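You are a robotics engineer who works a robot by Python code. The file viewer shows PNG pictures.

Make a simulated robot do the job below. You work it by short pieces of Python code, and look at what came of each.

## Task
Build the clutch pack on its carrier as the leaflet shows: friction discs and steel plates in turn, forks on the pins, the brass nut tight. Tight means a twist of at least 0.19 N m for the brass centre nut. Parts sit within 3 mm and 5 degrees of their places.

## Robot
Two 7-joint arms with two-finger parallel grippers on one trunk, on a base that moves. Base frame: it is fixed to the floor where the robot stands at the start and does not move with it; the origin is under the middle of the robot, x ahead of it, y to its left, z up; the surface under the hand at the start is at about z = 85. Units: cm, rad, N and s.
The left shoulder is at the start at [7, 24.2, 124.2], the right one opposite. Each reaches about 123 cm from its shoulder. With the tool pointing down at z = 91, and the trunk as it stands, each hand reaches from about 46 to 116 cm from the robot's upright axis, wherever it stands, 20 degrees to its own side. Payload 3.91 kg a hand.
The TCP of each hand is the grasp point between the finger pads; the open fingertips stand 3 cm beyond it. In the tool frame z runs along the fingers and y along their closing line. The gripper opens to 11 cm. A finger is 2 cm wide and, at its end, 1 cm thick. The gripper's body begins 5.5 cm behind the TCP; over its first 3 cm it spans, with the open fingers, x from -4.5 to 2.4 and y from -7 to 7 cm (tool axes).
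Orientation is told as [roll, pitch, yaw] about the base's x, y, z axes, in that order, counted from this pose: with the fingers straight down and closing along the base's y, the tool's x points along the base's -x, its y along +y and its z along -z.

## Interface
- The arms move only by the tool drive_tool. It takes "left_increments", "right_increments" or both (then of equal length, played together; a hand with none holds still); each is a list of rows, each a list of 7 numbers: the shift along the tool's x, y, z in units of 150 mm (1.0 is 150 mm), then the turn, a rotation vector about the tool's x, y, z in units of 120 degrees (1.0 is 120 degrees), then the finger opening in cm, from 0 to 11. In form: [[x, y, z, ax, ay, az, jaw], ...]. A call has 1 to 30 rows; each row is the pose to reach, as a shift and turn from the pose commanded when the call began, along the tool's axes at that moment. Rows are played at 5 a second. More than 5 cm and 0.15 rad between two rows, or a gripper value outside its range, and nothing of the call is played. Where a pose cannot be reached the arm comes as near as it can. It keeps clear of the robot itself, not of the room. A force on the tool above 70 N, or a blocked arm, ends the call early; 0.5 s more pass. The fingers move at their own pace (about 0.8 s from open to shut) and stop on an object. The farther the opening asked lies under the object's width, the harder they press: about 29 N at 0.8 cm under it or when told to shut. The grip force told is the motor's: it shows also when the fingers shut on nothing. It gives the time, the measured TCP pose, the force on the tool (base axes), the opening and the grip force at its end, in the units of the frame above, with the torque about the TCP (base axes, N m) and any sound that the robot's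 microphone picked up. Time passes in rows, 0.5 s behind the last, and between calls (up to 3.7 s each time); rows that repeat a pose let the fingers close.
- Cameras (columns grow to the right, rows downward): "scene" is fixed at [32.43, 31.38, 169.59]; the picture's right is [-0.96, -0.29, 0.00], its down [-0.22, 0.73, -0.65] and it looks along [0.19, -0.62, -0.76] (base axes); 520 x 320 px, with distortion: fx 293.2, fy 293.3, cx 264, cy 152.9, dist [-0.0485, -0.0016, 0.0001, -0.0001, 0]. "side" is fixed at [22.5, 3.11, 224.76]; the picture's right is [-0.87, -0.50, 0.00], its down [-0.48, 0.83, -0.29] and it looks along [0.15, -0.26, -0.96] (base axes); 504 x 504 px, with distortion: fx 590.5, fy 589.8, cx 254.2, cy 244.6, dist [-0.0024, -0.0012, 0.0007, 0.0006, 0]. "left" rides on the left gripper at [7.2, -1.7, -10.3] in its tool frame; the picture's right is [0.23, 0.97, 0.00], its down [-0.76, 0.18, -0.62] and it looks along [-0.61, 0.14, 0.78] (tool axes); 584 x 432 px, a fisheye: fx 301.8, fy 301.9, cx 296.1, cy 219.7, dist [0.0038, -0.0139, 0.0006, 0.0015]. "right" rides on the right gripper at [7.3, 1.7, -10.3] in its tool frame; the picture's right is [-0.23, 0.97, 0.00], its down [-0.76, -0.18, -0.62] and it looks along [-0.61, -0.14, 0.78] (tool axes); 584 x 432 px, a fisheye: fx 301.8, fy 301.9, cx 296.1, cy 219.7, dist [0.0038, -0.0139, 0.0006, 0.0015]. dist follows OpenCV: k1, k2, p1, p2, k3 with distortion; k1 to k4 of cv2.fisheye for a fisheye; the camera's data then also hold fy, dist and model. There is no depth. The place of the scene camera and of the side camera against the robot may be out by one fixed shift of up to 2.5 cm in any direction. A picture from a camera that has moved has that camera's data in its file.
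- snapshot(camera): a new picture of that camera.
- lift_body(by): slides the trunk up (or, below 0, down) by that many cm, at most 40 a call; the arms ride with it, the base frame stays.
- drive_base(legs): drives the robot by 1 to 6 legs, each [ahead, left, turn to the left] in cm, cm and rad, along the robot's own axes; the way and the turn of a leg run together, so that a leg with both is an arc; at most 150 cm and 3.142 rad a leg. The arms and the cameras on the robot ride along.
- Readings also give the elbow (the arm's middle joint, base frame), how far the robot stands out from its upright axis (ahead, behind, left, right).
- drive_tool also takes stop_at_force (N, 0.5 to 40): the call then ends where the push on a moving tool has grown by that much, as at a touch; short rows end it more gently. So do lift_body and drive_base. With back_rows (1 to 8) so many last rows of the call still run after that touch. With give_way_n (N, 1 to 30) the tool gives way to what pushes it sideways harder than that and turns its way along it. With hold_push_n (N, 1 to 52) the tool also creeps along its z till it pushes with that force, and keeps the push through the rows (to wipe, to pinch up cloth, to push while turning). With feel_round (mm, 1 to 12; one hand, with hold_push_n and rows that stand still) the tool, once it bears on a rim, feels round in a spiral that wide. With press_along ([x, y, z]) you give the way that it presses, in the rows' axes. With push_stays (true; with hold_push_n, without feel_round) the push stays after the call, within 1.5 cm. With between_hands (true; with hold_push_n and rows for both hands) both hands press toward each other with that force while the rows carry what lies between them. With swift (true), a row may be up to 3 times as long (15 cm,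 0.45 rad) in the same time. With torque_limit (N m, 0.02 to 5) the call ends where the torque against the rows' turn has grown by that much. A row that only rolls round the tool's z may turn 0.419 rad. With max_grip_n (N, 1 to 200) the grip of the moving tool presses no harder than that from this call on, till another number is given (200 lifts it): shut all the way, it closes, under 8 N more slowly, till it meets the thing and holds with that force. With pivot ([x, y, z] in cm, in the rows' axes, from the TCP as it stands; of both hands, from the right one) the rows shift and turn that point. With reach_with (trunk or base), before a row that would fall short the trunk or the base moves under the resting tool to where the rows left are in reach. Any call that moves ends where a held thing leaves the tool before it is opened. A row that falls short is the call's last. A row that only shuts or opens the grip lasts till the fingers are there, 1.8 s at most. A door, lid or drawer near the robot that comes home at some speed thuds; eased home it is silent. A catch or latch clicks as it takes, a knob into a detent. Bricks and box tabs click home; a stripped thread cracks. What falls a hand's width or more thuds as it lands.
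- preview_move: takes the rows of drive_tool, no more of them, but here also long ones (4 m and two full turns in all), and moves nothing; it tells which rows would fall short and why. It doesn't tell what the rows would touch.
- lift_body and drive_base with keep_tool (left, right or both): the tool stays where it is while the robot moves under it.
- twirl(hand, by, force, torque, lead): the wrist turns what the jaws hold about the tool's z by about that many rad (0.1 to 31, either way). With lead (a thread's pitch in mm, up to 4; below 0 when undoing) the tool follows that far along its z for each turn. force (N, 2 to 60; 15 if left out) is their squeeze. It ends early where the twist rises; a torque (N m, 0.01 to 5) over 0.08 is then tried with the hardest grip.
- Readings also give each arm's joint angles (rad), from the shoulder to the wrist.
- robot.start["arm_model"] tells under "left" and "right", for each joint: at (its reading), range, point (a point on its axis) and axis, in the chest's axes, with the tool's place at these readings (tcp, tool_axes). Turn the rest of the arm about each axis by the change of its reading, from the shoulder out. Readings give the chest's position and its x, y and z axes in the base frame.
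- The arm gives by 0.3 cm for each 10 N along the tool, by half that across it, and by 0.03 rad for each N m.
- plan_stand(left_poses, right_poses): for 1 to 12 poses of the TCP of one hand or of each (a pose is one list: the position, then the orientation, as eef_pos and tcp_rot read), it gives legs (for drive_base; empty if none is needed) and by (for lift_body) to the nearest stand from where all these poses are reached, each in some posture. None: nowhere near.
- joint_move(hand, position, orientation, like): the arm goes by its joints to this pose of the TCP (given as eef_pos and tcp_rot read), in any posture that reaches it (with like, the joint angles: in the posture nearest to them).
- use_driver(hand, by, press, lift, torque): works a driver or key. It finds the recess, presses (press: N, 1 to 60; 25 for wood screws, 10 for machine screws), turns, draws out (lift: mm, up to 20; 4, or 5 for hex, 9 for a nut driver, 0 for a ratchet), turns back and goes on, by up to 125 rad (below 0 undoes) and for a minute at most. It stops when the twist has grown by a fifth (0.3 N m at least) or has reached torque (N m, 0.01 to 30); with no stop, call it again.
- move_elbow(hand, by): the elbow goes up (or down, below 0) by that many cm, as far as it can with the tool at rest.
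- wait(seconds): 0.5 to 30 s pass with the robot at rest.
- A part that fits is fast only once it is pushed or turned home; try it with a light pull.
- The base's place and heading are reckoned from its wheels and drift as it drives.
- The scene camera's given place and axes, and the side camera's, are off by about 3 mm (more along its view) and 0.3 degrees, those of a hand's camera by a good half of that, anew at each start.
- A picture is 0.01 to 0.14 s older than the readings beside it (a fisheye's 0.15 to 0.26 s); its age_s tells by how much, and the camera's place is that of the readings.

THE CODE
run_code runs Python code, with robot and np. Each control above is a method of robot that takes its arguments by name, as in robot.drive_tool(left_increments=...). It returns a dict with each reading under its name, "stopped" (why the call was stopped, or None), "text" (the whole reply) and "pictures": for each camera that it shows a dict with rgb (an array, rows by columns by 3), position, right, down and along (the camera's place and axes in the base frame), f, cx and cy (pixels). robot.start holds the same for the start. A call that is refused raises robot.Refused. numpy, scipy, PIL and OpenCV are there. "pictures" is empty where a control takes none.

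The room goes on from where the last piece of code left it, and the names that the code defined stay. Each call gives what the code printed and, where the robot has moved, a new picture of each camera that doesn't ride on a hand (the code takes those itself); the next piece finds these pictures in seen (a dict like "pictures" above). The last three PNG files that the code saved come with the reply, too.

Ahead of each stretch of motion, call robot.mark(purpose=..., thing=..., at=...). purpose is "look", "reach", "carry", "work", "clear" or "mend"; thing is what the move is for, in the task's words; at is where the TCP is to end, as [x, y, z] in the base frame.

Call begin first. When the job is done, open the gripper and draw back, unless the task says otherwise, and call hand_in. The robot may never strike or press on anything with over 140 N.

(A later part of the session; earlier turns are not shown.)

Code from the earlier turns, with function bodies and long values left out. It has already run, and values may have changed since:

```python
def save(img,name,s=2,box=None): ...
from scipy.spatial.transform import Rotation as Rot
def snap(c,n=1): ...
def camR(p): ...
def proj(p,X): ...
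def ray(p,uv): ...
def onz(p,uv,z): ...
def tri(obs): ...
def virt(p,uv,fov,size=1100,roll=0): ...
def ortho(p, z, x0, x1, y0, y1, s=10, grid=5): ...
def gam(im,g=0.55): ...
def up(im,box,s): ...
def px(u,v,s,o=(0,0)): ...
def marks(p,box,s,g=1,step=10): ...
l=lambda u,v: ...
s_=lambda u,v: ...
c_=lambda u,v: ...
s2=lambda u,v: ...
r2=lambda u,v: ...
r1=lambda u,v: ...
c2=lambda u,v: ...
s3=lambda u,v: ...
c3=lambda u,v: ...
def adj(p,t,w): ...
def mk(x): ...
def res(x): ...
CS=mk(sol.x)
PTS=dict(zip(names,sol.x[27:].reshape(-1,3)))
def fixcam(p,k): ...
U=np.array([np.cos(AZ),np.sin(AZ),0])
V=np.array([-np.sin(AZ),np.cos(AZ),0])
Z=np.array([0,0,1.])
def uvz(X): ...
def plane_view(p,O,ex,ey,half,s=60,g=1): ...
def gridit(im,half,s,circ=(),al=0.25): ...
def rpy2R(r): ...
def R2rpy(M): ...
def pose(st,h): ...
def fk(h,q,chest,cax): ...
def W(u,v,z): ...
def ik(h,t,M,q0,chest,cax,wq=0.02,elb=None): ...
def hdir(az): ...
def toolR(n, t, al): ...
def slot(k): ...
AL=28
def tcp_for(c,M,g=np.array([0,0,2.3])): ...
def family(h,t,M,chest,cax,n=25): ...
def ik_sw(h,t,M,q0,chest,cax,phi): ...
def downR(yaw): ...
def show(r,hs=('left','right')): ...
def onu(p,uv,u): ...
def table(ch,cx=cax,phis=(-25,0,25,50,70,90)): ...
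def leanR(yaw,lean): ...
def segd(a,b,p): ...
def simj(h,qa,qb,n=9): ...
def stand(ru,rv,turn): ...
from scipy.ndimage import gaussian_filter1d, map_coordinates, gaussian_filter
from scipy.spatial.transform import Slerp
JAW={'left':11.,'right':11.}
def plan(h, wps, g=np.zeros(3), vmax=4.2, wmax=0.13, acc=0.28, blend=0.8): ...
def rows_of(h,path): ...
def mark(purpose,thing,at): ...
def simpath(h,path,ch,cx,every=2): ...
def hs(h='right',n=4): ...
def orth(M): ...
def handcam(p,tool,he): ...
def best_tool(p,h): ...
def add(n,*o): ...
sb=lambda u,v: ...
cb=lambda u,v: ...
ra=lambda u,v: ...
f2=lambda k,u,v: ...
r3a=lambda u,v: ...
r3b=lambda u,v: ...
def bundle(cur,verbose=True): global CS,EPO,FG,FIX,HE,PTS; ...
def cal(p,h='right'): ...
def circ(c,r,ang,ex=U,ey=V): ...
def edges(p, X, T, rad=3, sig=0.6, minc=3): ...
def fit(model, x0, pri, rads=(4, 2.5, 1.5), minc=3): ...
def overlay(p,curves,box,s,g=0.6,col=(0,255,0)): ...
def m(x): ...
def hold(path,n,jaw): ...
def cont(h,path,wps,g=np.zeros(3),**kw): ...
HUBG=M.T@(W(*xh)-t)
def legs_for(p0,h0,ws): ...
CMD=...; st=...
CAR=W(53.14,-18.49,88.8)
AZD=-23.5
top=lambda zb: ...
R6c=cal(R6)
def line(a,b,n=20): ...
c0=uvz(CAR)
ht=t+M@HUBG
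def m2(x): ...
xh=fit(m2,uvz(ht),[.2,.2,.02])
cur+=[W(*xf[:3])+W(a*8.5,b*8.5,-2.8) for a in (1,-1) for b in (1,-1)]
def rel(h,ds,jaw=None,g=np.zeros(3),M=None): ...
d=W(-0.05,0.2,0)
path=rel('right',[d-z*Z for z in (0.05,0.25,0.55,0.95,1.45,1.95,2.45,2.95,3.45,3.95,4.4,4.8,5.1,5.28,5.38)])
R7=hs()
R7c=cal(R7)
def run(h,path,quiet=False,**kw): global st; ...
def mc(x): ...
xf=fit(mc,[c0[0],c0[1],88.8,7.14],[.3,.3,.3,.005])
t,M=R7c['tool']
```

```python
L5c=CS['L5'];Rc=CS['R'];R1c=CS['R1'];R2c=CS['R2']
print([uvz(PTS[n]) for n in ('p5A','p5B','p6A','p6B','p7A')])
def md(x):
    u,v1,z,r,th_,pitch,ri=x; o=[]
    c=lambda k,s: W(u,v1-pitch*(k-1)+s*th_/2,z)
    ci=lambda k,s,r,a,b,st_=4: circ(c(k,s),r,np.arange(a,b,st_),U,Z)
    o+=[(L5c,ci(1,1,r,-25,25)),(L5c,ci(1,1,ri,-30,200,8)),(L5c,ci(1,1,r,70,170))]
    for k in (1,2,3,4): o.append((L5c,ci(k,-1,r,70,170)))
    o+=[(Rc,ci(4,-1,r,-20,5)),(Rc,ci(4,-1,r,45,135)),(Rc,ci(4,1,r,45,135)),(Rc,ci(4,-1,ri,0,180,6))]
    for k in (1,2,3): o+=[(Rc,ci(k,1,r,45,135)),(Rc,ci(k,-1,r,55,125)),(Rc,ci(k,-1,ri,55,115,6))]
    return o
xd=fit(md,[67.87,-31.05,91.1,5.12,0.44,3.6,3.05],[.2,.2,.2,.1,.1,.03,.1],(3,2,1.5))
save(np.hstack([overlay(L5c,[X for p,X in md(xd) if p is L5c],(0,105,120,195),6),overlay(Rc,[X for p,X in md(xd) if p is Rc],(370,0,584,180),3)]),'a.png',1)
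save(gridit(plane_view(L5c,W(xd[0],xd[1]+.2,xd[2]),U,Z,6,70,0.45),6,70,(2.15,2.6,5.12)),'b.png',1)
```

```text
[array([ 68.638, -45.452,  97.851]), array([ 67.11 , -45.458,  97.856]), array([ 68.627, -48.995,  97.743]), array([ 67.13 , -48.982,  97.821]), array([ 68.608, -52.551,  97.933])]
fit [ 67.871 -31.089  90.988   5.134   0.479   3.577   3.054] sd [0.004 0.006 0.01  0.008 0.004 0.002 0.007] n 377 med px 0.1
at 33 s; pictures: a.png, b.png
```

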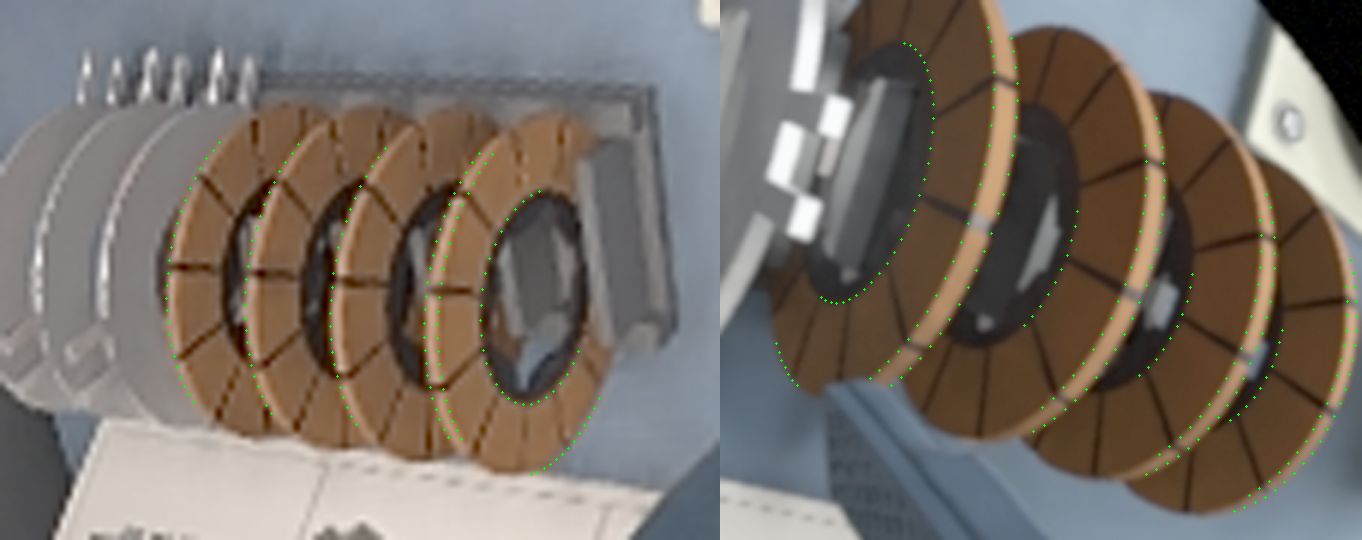

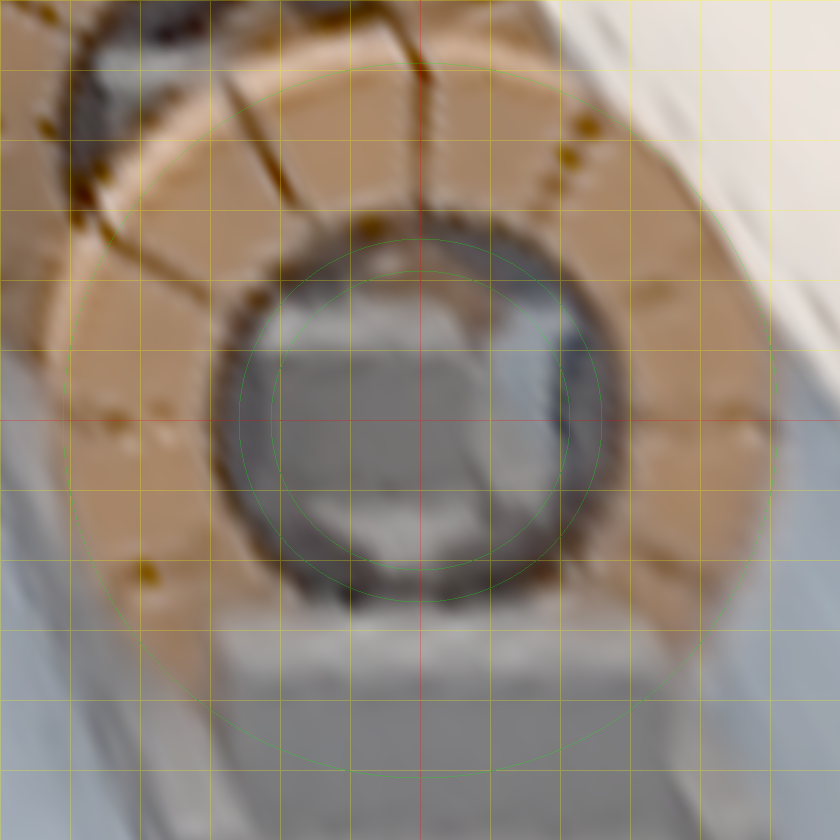

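```python
def slot(k): return W(67.87,-31.07-3.59*(k-1),91.0)
G=np.array([-0.35,0,2.3]); Mp=toolR(V,Z,AL); Ml=toolR(Z,hdir(AZD-120),AL)
t0,M0=CMD['right']; g0=t0+M0@G
pre=slot(1)-3.0*Mp[:,2]
path=rel('right',[np.zeros(3)],jaw=6.3)
path=cont('right',path,[(g0+4.0*Z,M0,6.3,0.6),(g0+7*Z,M0,11,0.7),(W(61,-23,99),Slerp([0,1],Rot.from_matrix([M0,Mp]))(0.5).as_matrix(),11),(pre-2.5*Mp[:,2],Mp,11),(pre,Mp,11,0.5)],G,blend=0.6)
pv=robot.preview_move(right_increments=rows_of('right',path))['text']; print(pv)
assert 'every row' in pv
mark('reach','first friction disc',tcp_for(slot(1),Mp,G))
run('right',path)
def look():
    global Rn,Ln
    Rn=cal(hs()); Ln=dict(CS['L5'],rgb=snap('left',4)['rgb'])
    save(gam(Rn['rgb'],0.7),'r.png');save(marks(Ln,(0,0,260,200),5,0.7),'l.png',1)
look(); R8=Rn
```

```text
every row is in reach
t 37.9 stopped None chest [-8.98, 20.52, 145.98]
right uvz [ 67.886 -28.352  95.31 ] [50.95, -53.07, 95.31] [-0.004, -0.488, -1.977] F [-0.3, -0.2, 0.8] T [-0.02, 0.03, 0.02] w 10.94 0.0 
   q [0.532, 0.176, -0.094, 1.347, -0.298, -1.833, 1.445] elbow [ 18. -19. 102.]
  > right joints allow a turn about the tool's z of: [1.92, -5.236]
  > stops so far: 1
   rows 17 err uvz [ 0.016 -0.079 -0.205] [0.002 0.003 0.002]
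at 38 s; pictures: scene, side, r.png, l.png
```

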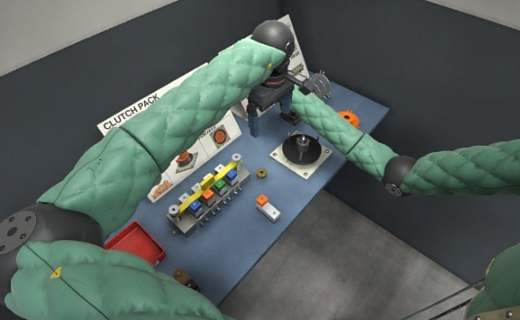

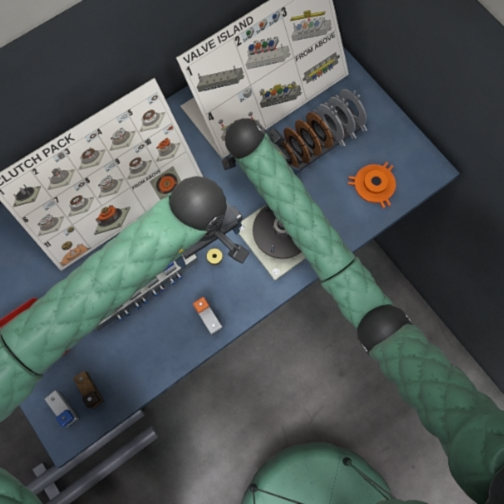

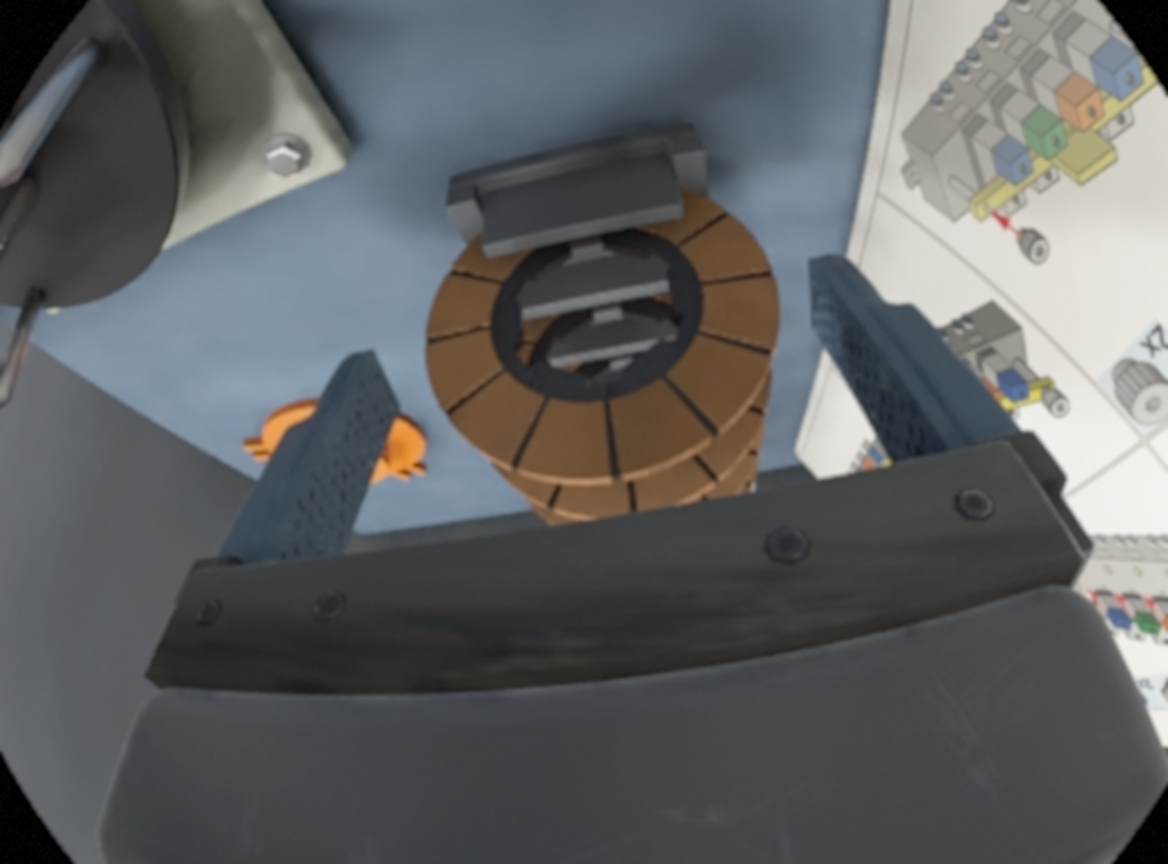

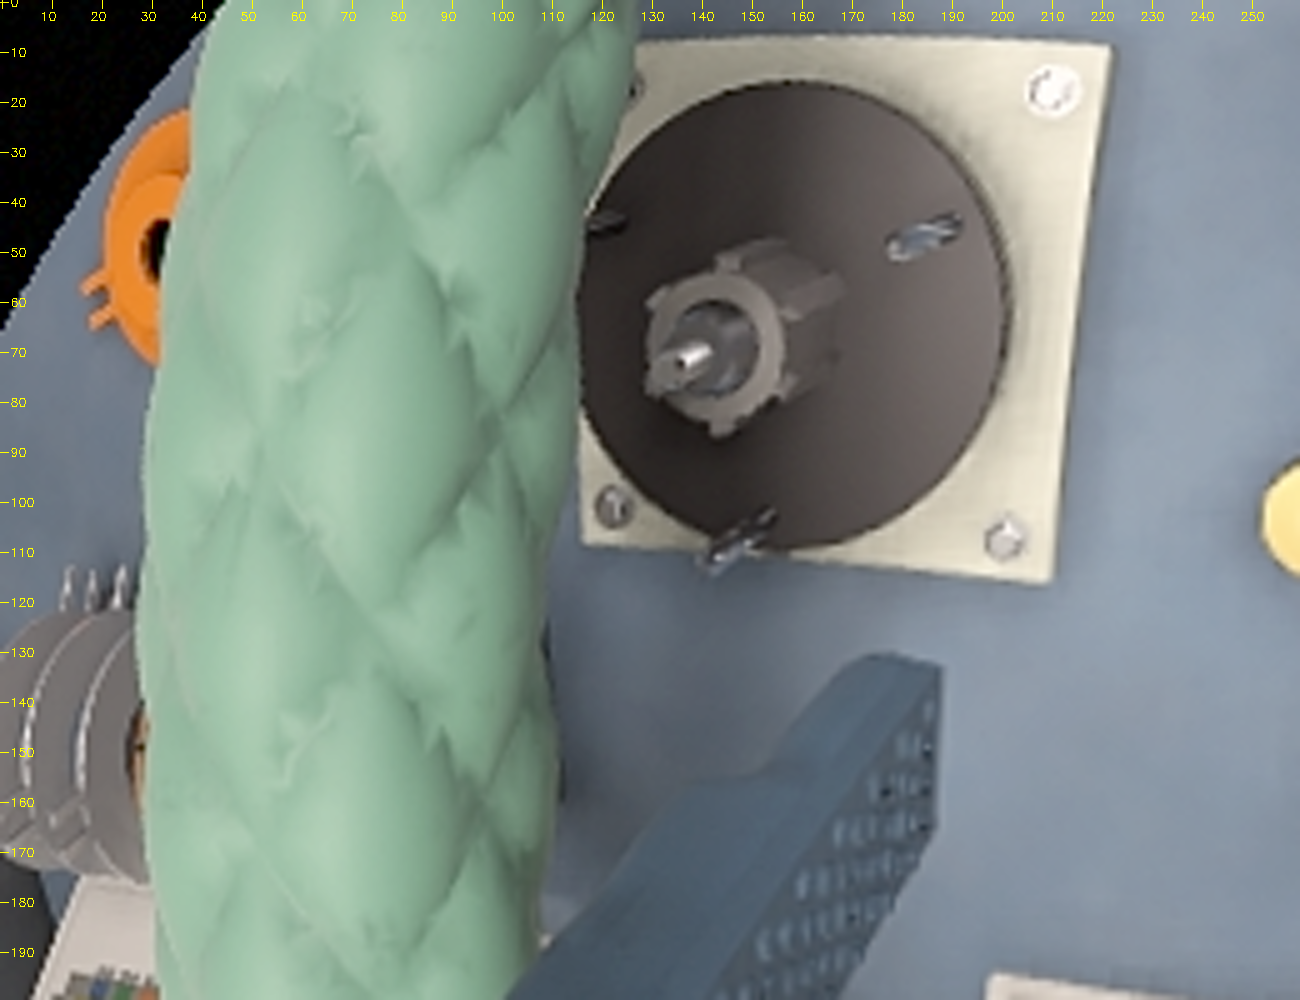

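```python
RF,TF,RI=5.13,0.46,3.05
def frame(n,t): return np.stack([t,np.cross(n,t),n],1)
def grooves(p,c,F,angs):
    im=gaussian_filter(p['rgb'][...,0].astype(float),0.6); out=[]
    for a in angs:
        da=np.arange(-8,8.01,0.1); X=np.stack([circ(c,r,a+da,F[:,0],F[:,1]) for r in np.linspace(3.4,4.8,15)])
        q=proj(p,X); pr=map_coordinates(im,[q[...,1],q[...,0]],order=3).mean(0); out.append(da[np.argmin(gaussian_filter1d(pr,5))])
    return np.array(out)
def fit_fric(p,c0,F0,arcs=((-135,135),),iarcs=((-150,150),),gr=range(-120,121,30),rads=(6,3,1.5),rs=0.005,tilt=.03):
    def pf(x):
        F=F0@Rot.from_rotvec([x[3],x[4],0]).as_matrix(); return c0+F0@x[:3],F
    def m(x):
        c,F=pf(x); f=c+F[:,2]*TF/2
        return [(p,circ(f,x[5],np.arange(a,b,3),F[:,0],F[:,1])) for a,b in arcs]+[(p,circ(f,x[6],np.arange(a,b,4),F[:,0],F[:,1])) for a,b in iarcs]
    x=fit(m,[0,0,0,0,0,RF,RI],[.4,.4,.4,tilt,tilt,rs,.02],rads); c,F=pf(x)
    g=grooves(p,c+F[:,2]*TF/2,F,gr); print('grooves',g.round(1))
    F=F@Rot.from_euler('z',np.median(g),degrees=True).as_matrix()
    return c,F,[X for _,X in m(x)]
FR=frame(V,Z)
def intool(p,c,F):
    t,M=p['tool']; g=M.T@(c-t); Ft=M.T@F
    print('centre',uvz(c),'in tool',g,'turn vs nominal grip (deg, t/y/n)',np.degrees(Rot.from_matrix((Mp.T@FR).T@Ft).as_rotvec())); return g,Ft
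c,F,cur=fit_fric(Rn,slot(1),FR,arcs=((-135,-45),(-40,40),(45,135))); intool(Rn,c,F)
save(np.hstack([overlay(Rn,cur,(195,75,405,255),4),gridit(plane_view(Rn,c+F[:,2]*TF/2,-F[:,1],F[:,0],3.6,100,0.4),3.6,100,(2.2,2.6,RI))]),'a.png',1)
```

```text
fit [-0.204  0.025 -0.216 -0.005 -0.001  5.13   3.053] sd [0.011 0.003 0.015 0.002 0.002 0.005 0.004] n 162 med px 0.1
grooves [ 0.2  0.2  0.4  0.2  0.1 -0.1 -0.3 -0.1  0.2]
centre [ 67.895 -31.286  90.796] in tool [-0.512  0.021  5.37 ] turn vs nominal grip (deg, t/y/n) [-0.384 -0.175  0.047]
at 38 s; pictures: a.png
```

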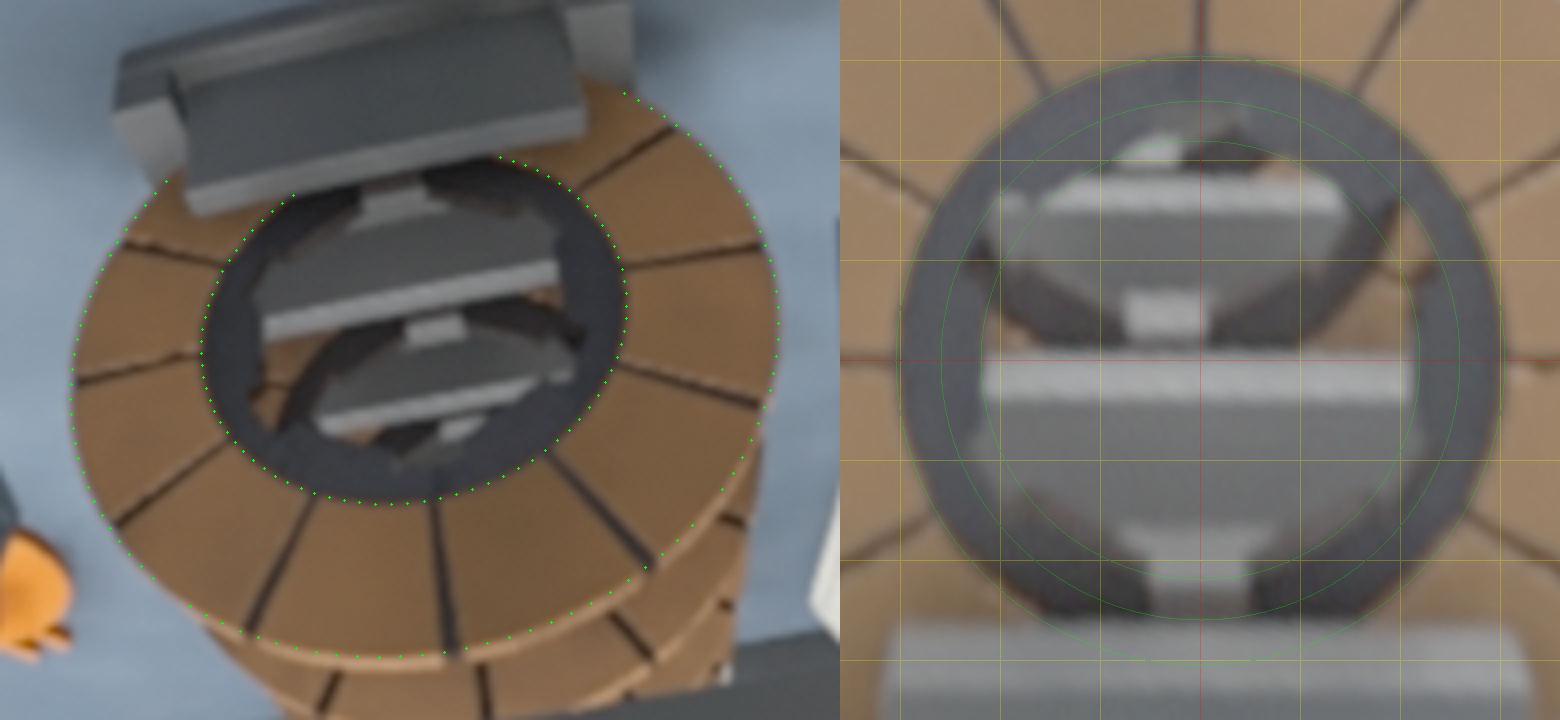

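```python
def grab(g,jaw=9.2):
    t0,M0=CMD['right']; d=M0@(g-G); lat=M0@((g-G)*[1,1,0]); ax=d-lat
    path=rel('right',[lat*0.7+ax*0.15,lat+ax*0.5,lat+ax*0.85,d,d]); path=hold(path,1,jaw)
    run('right',path)
grab(np.array([-0.47,0.02,5.3]))
look(); R9=Rn
t,M=Rn['tool']
c,F,cur=fit_fric(Rn,t+M@G,FR,arcs=((-135,-105),(-65,-45),(45,65),(105,135)),gr=(-120,-90,-60,60,90,120)); gD,FD=intool(Rn,c,F)
save(overlay(Rn,cur,(160,75,440,285),4),'a.png',1)
```

```text
t 39.5 stopped None chest [-8.99, 20.51, 145.98]
right uvz [ 67.972 -29.754  92.72 ] [50.47, -54.39, 92.72] [-0.006, -0.486, -1.975] F [0.3, 0.1, 0.6] T [0.03, 0.0, -0.02] w 10.24 28.7 
   q [0.527, 0.183, -0.084, 1.302, -0.291, -1.78, 1.449] elbow [ 18. -20. 102.]
  > left_mean force: [0.33, -0.09, 0.21]
  > right_mean force: [-0.21, 0.24, 0.21]
  > right joints allow a turn about the tool's z of: [1.92, -5.236]
  > stops so far: 1
   rows 6 err uvz [ 0.082  0.033 -0.203] [0.005 0.004 0.003]
fit [ 0.03  -0.045 -0.032 -0.003  0.004  5.13   3.052] sd [0.01  0.003 0.015 0.002 0.003 0.005 0.004] n 109 med px 0.11
grooves [-0.2 -0.2 -0.1 -0.   0.1  0.2]
centre [ 67.903 -31.19   90.891] in tool [-0.392 -0.046  2.289] turn vs nominal grip (deg, t/y/n) [-0.351  0.045 -0.322]
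at 40 s; pictures: scene, side, r.png, l.png, a.png
```

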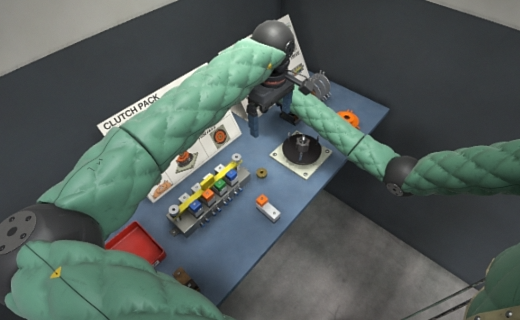

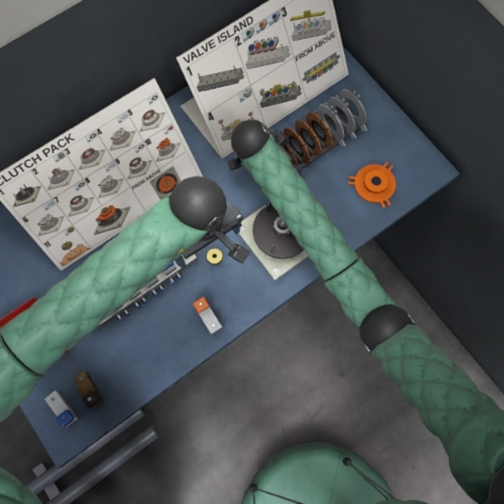

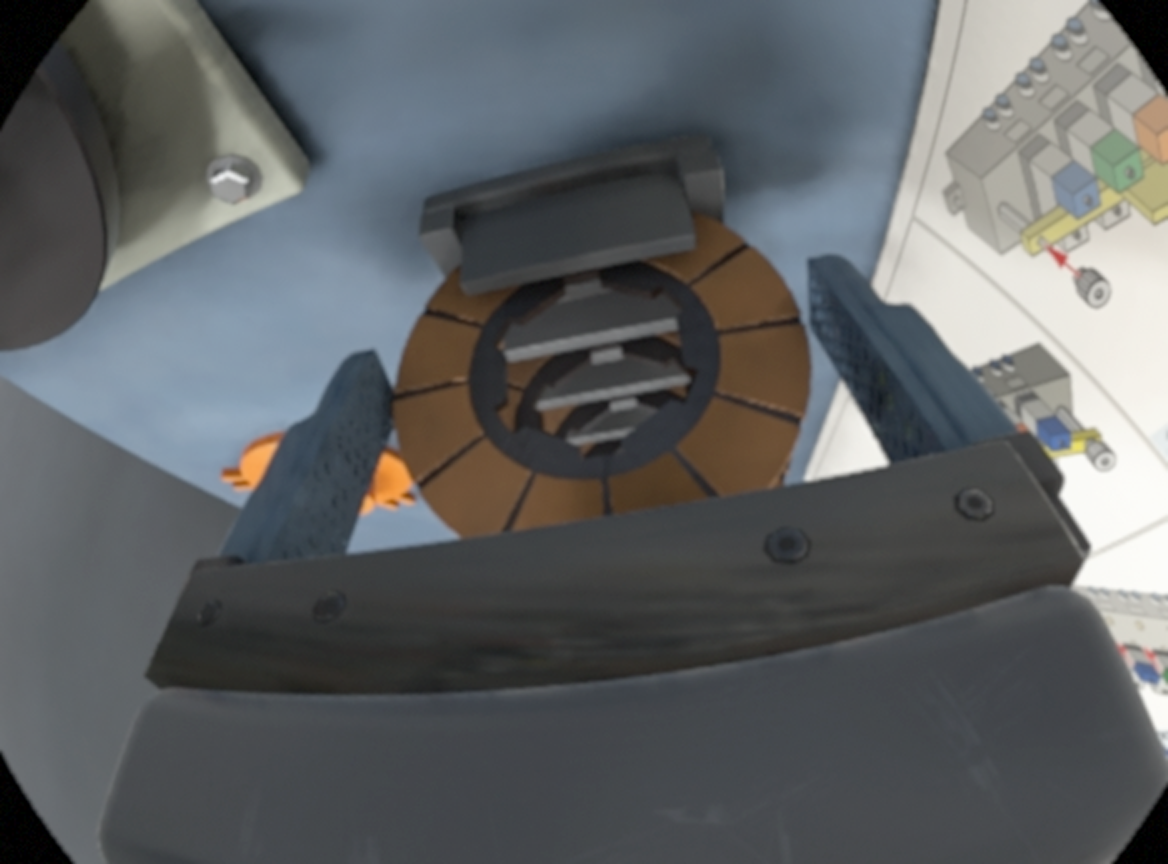

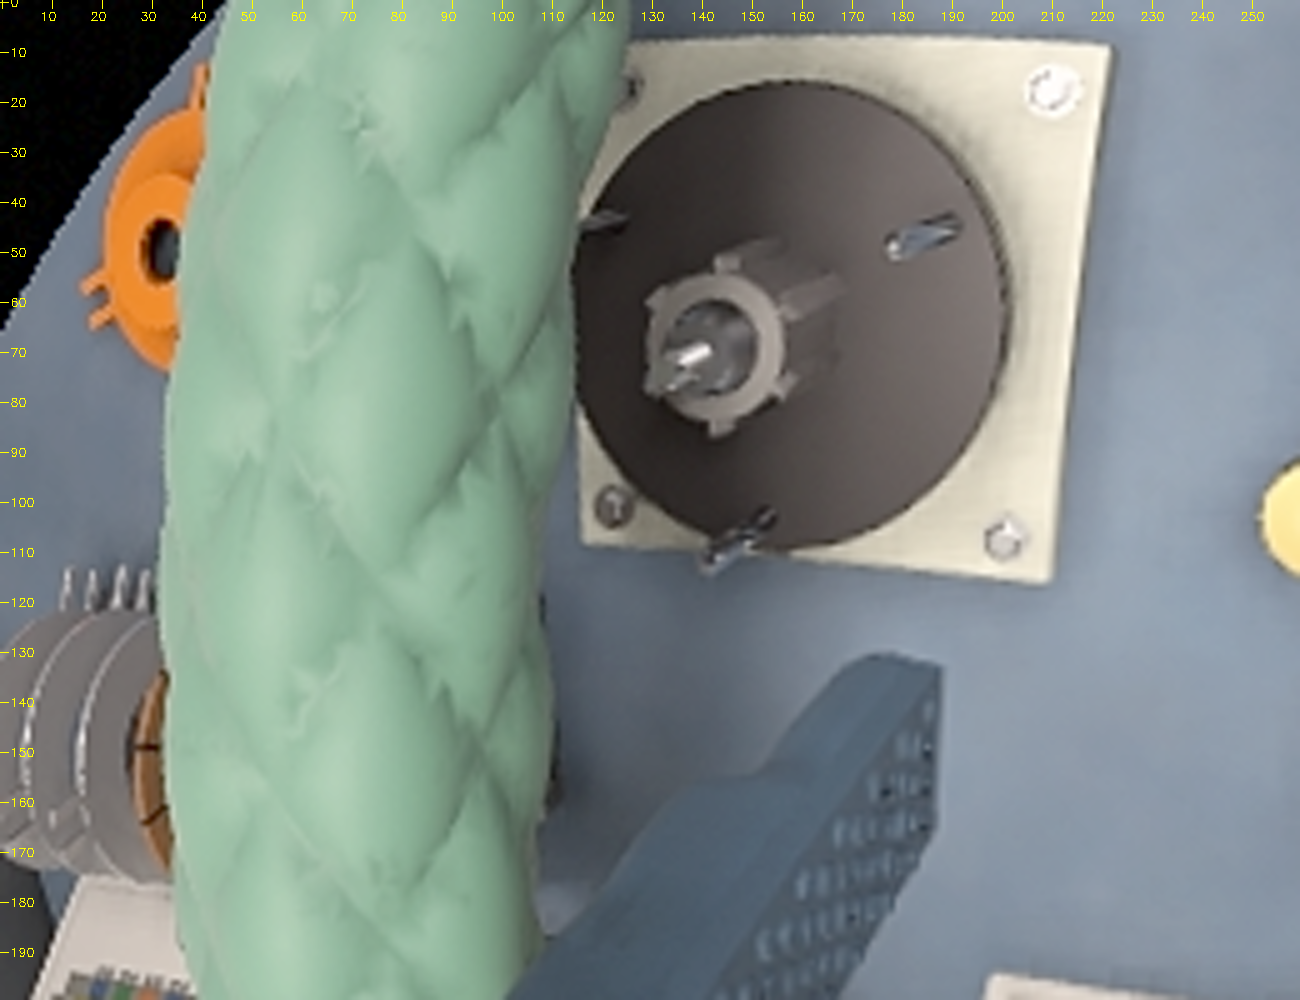

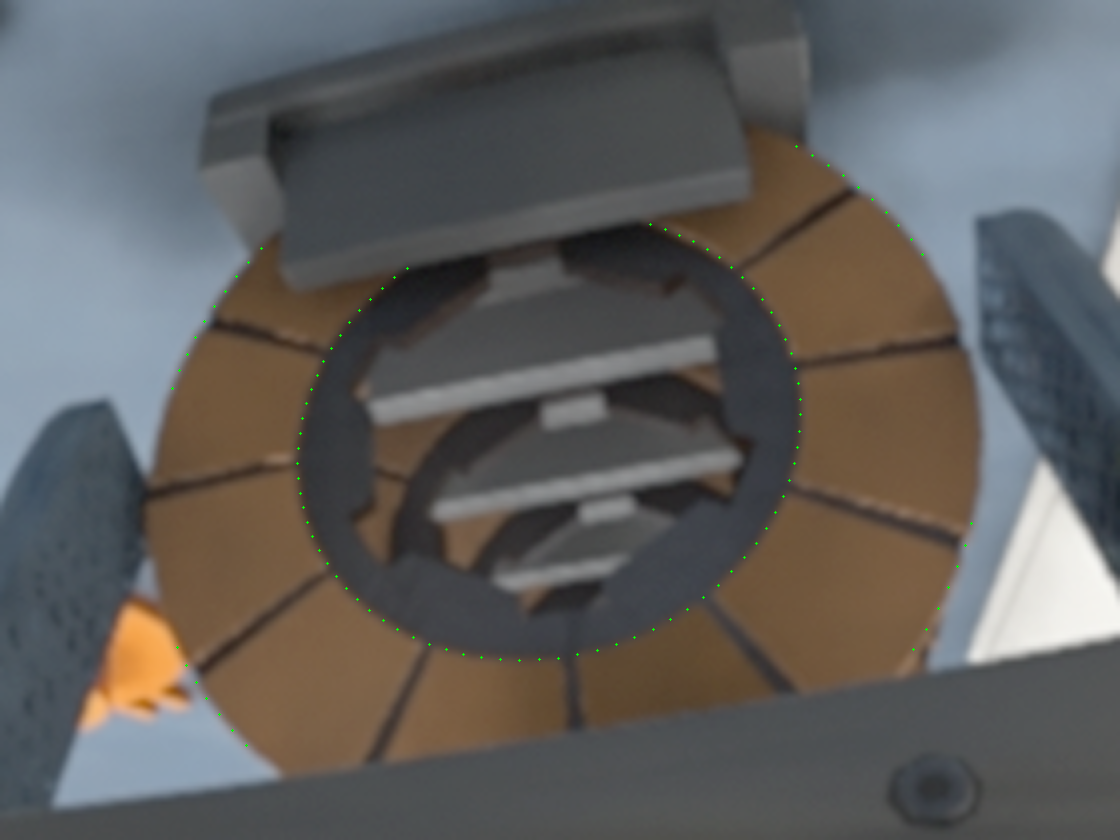

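```python
r=robot.snapshot(camera='right'); print(r['text']); p=r['pictures']['right']; print(p['age_s'])
save(np.vstack([marks(p,(160,110,440,230),5,0.6),marks(R8,(160,110,440,230),5,0.6)]),'a.png',1)
```

```text
taken
0.232
at 40 s; pictures: a.png
```

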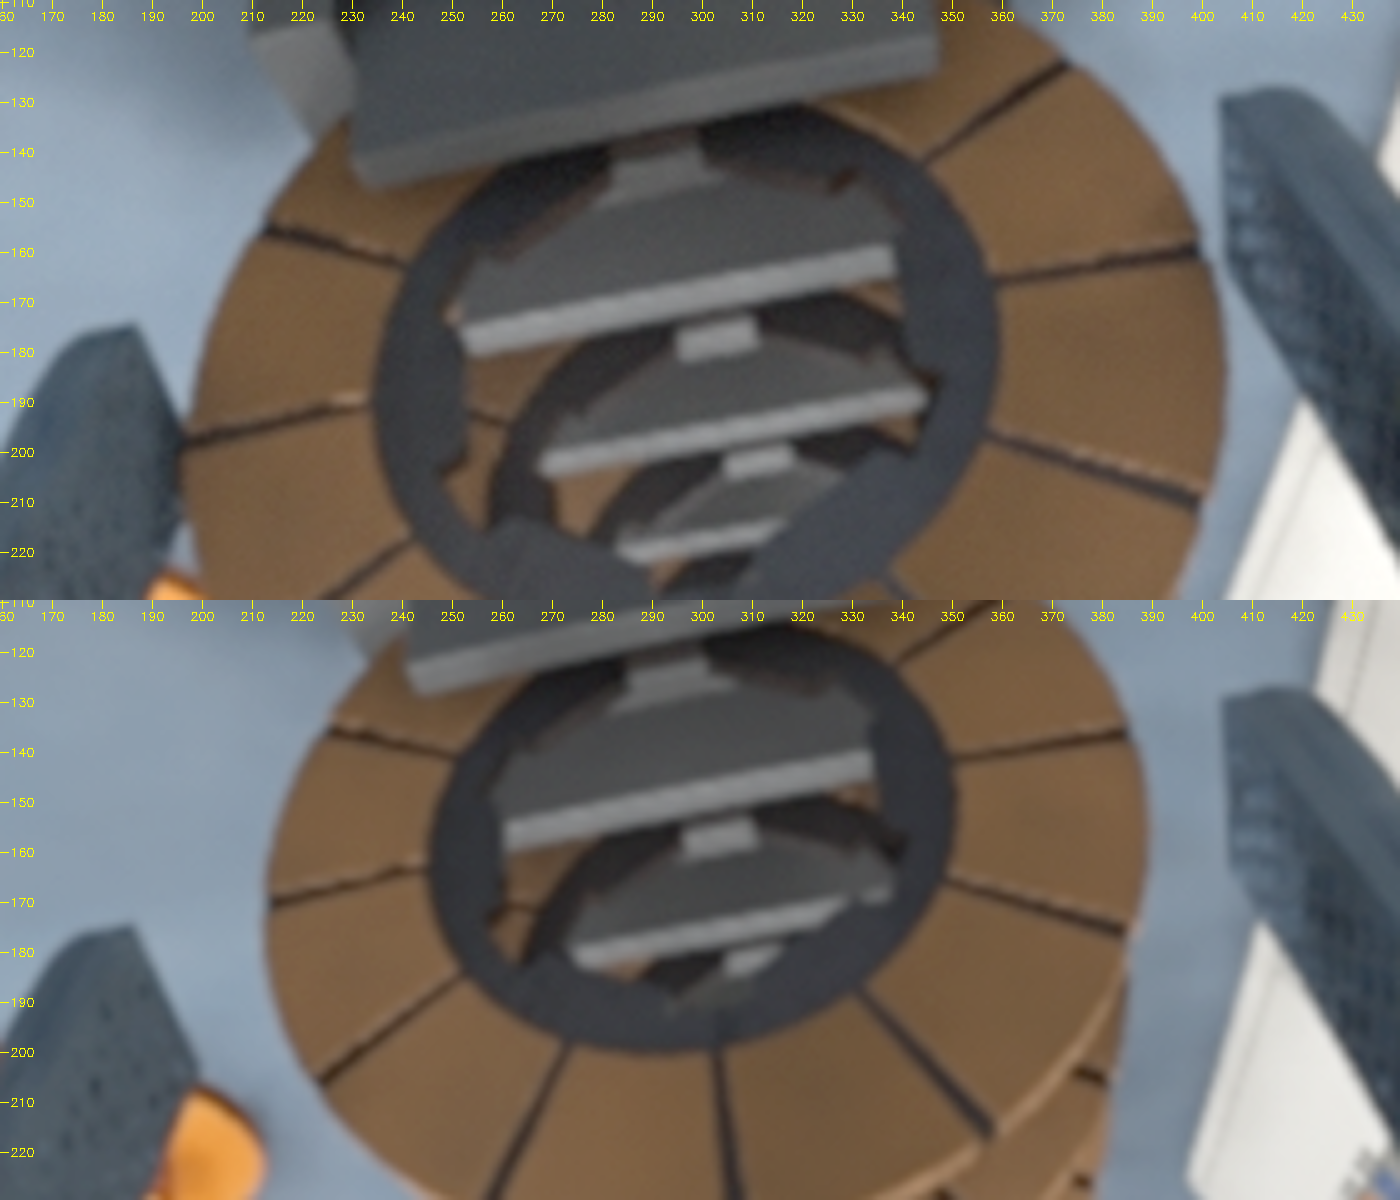

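```python
CAR=W(52.96,-18.97,88.8)
def boxpts(x,y,z,d=1.0):
    g=[np.linspace(a,b,int(np.ceil((b-a)/d))+1) for a,b in (x,y,z)]; return np.stack(np.meshgrid(*g),-1).reshape(-1,3)
def hand_pts(w):
    cam=boxpts((-1.8,1.8),(-1.8,1.8),(-3.5,0.1))@HE['right'][1]+HE['right'][0]
    f=np.vstack([boxpts((-1,1),(w/2+.05,w/2+1.1),(-1,3),.5),boxpts((-1,1),(w/2+.05,w/2+1.6),(-5.5,-1),.5)])
    return dict(fing=np.vstack([f,f*[1,-1,1]]),body=np.vstack([boxpts((-4.5,2.4),(-7,7),(-11,-5.5)),boxpts((-5,5),(-5,5),(-24,-14),2)]),cam=cam)
def cyl(P_,c,ax,r,h):
    d=P_-c; a=d@ax; rr=np.linalg.norm(d-a[:,None]*ax,axis=1)-r; aa=np.abs(a)-h
    return np.minimum(np.maximum(rr,aa),0)+np.hypot(np.maximum(rr,0),np.maximum(aa,0))
def boxd(P_,c,F,hw):
    q=np.abs((P_-c)@F)-hw; return np.linalg.norm(np.maximum(q,0),axis=1)+np.minimum(q.max(1),0)
BF=np.stack([U,V,Z],1); INRACK={1,2,3,4,5,6,7}; STACK=0.
def obst(P_):
    o={}
    for k in INRACK:
        d=cyl(P_,slot(k),V,5.13,.24)
        if k>4:
            for a in (0,120,240):
                Fk=FR@Rot.from_euler('z',a,degrees=True).as_matrix(); d=np.minimum(d,boxd(P_,slot(k)+5.9*Fk[:,0],Fk,[1,1.05,.17]))
        o['d%d'%k]=d
    o['rack']=np.minimum(boxd(P_,W(67.87,-41.9,86.7),BF,[3,12,1.7]),boxd(P_,W(67.87,-41.9,86),BF,[4.2,12.5,1]))
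    o['flange']=cyl(P_,CAR-1.5*Z,Z,7.14,1.5); o['stack']=cyl(P_,CAR,Z,5.13,STACK); o['hub']=cyl(P_,CAR,Z,2.1,3.7); o['shaft']=np.minimum(cyl(P_,CAR,Z,1.15,5),cyl(P_,CAR,Z,.5,6.8))
    o['pins']=np.min([cyl(P_,circ(CAR,6.1,a),Z,.35,4.35) for a in (0,120,240)],0)
    nl=-0.866*U+0.5*Z; o['leaf']=np.maximum((P_-W(78.4,0,85))@nl,P_[:,2]-112)
    o['left']=np.minimum(boxd(P_,W(51.5,1.3,131),BF,[5,7,14]),boxd(P_,W(43,0,131),BF,[3,3,3])); o['table']=P_[:,2]-86
    return o
def disc_pts(steel):
    P_=[circ(np.array([0,0,z]),r,np.arange(0,360,10),np.array([1.,0,0]),np.array([0,1.,0])) for z in (-.22,.22) for r in (2.65 if steel else 2.22,3,3.7,4.4,5.13)]
    if steel: P_+=[(boxpts((5,6.9),(.5,1.05),(-.16,.16),.5)*[1,s,1])@Rot.from_euler('z',a,degrees=True).as_matrix().T for a in (0,120,240) for s in (1,-1)]
    return np.vstack(P_)@(Mp.T@FR).T+G
def check(path,held=None,thr=1.0,w=None):
    P0_=[CMD['right']+(JAW['right'],)]+list(path)
    for i,(a,b) in enumerate(zip(P0_[:-1],P0_[1:])):
        worst={}
        for s in (0.5,1):
            t=a[0]*(1-s)+b[0]*s; M=orth(a[1]*(1-s)+b[1]*s); hp=hand_pts(w or (10.25 if held is not None else b[2]))
            if held is not None: hp['held']=held
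            for k,P_ in hp.items():
                for o,d in obst(P_@M.T+t).items():
                    if d.min()<thr: worst[k+'-'+o]=min(worst.get(k+'-'+o,9),round(float(d.min()),1))
        print(i,uvz(b[0]+b[1]@G).round(1),round(np.degrees(Rot.from_matrix(b[1]@Mp.T).magnitude()),1),worst)
def mid(A,B,s): return Slerp([0,1],Rot.from_matrix([A,B]))(s).as_matrix()
def carry_path(gD,FD,zc,az=-120,off=np.zeros(3)):
    t0,M0=CMD['right']; c=t0+M0@gD; M1=frame(Z,hdir(AZD+az))@FD.T; j=JAW['right']; e=CAR+off
    return plan('right',[(c+3.9*Z,M0,j,0.35),(c+5.5*Z-0.8*U+0.5*V,mid(M0,M1,0.03),j,0.7),(0.5*(c+e)*[1,1,0]+99.5*Z,mid(M0,M1,0.55),j),(e+8.6*Z,M1,j),(e+(zc+1.6)*Z,M1,j,0.4),(e+zc*Z,M1,j,0.22)],gD,blend=0.55)
INRACK.discard(1); FD0=Mp.T@FR; gD[1]=0
path=carry_path(gD,FD0,4.45,off=0.2*Z)
check(path,disc_pts(False)); print(robot.preview_move(right_increments=rows_of('right',path))['text'])
```

```text
0 [ 67.9 -31.2  91.3] 0.0 {'held-rack': -1.5, 'held-table': 0.0}
1 [ 67.9 -31.2  91.8] 0.0 {'held-rack': -1.5, 'held-table': 0.4}
2 [ 67.9 -31.2  92.8] 0.0 {'held-rack': -1.2}
3 [ 67.8 -31.1  94.2] 0.2 {'held-rack': -0.0}
4 [ 67.3 -30.8  95.8] 2.5 {}
5 [ 66.3 -30.   96.9] 8.5 {}
6 [ 65.3 -29.2  97.3] 15.7 {}
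7 [ 64.4 -28.4  97.8] 22.9 {}
8 [ 63.4 -27.5  98.2] 30.1 {}
9 [ 62.4 -26.7  98.6] 37.4 {}
10 [ 61.4 -25.9  99.1] 44.6 {}
11 [ 60.3 -25.   99.3] 51.8 {}
12 [ 59.1 -24.   99.2] 59.0 {}
13 [ 57.8 -22.9  98.9] 66.3 {}
14 [ 56.6 -21.9  98.5] 73.5 {}
15 [ 55.3 -20.8  98.2] 80.7 {}
16 [ 54.  -19.8  97.9] 87.8 {}
17 [ 53.2 -19.1  97.1] 92.8 {}
18 [ 53.  -18.9  95.8] 93.8 {}
19 [ 53.  -18.9  94.6] 93.8 {}
20 [ 53.  -18.9  94. ] 93.8 {'held-pins': 0.9}
21 [ 53.  -18.9  93.6] 93.8 {'held-pins': 0.6, 'held-hub': 0.9}
22 [ 53.  -18.9  93.5] 93.8 {'held-hub': 0.8, 'held-pins': 0.6}
every row is in reach
at 40 s; pictures: scene, side
```

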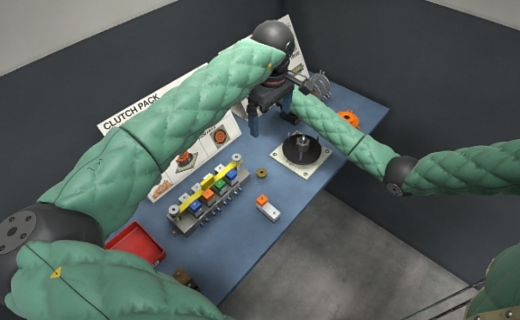

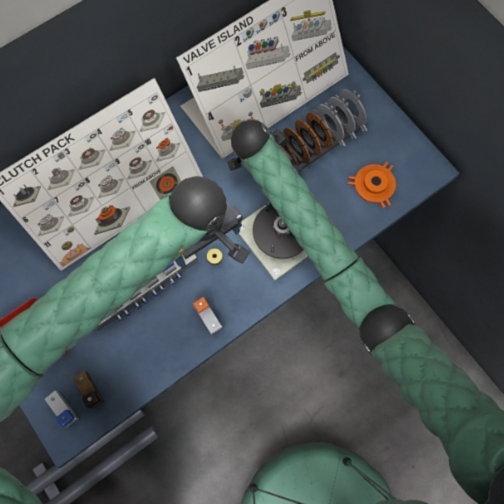

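```python
t0,M0=CMD['right']; c=t0+M0@gD; M1=Ml; j=JAW['right']; e=CAR+0.2*Z
path=plan('right',[(c+4.2*Z,M0,j,0.35),(c+5.8*Z-0.8*U+0.5*V,mid(M0,M1,0.03),j,0.7),(0.5*(c+e)*[1,1,0]+100*Z,mid(M0,M1,0.55),j),(e+8.2*Z,M1,j)],gD,blend=0.55)
mark('carry','first friction disc',tcp_for(CAR+1.0*Z,Ml,G))
run('right',path)
look(); R10=Rn
def held_fric(p):
    t,M=p['tool']
    c,F,cur=fit_fric(p,t+M@G,M@FD0,arcs=((105,255),(-65,-45),(45,65)),iarcs=((0,360),),gr=(-150,-120,-90,-60,60,90,120,150,180),tilt=.1)
    g,Ft=intool(p,c,F); return c,F,g,Ft,cur
c,F,gD,FD,cur=held_fric(Rn)
save(overlay(Rn,cur,(160,55,440,285),4),'a.png',1)
```

```text
t 44.0 stopped None chest [-9.32, 20.65, 146.12]
right uvz [ 52.154 -20.635  98.52 ] [39.6, -39.72, 98.52] [-0.002, 1.078, -2.504] F [-0.7, 0.3, -0.7] T [-0.01, 0.0, 0.02] w 10.24 29.2 
   q [0.264, -0.129, 0.604, 1.775, 0.878, -1.874, 1.794] elbow [ 5. -5. 95.]
  > right joints allow a turn about the tool's z of: [0.175, -5.061]
  > stops so far: 1
   rows 20 err uvz [ 0.112 -0.074 -0.101] [-0.002  0.004  0.002]
fit [ 0.039 -0.002 -0.011 -0.008  0.009  5.13   3.061] sd [0.01  0.003 0.015 0.001 0.002 0.005 0.004] n 153 med px 0.1
grooves [-0.4 -0.5 -0.7 -1.   0.1 -0.1 -0.2 -0.4 -0.4]
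centre [ 53.022 -19.071  97.134] in tool [-0.378 -0.002  2.271] turn vs nominal grip (deg, t/y/n) [-0.477  0.487 -0.4  ]
at 44 s; pictures: scene, side, r.png, l.png, a.png
```

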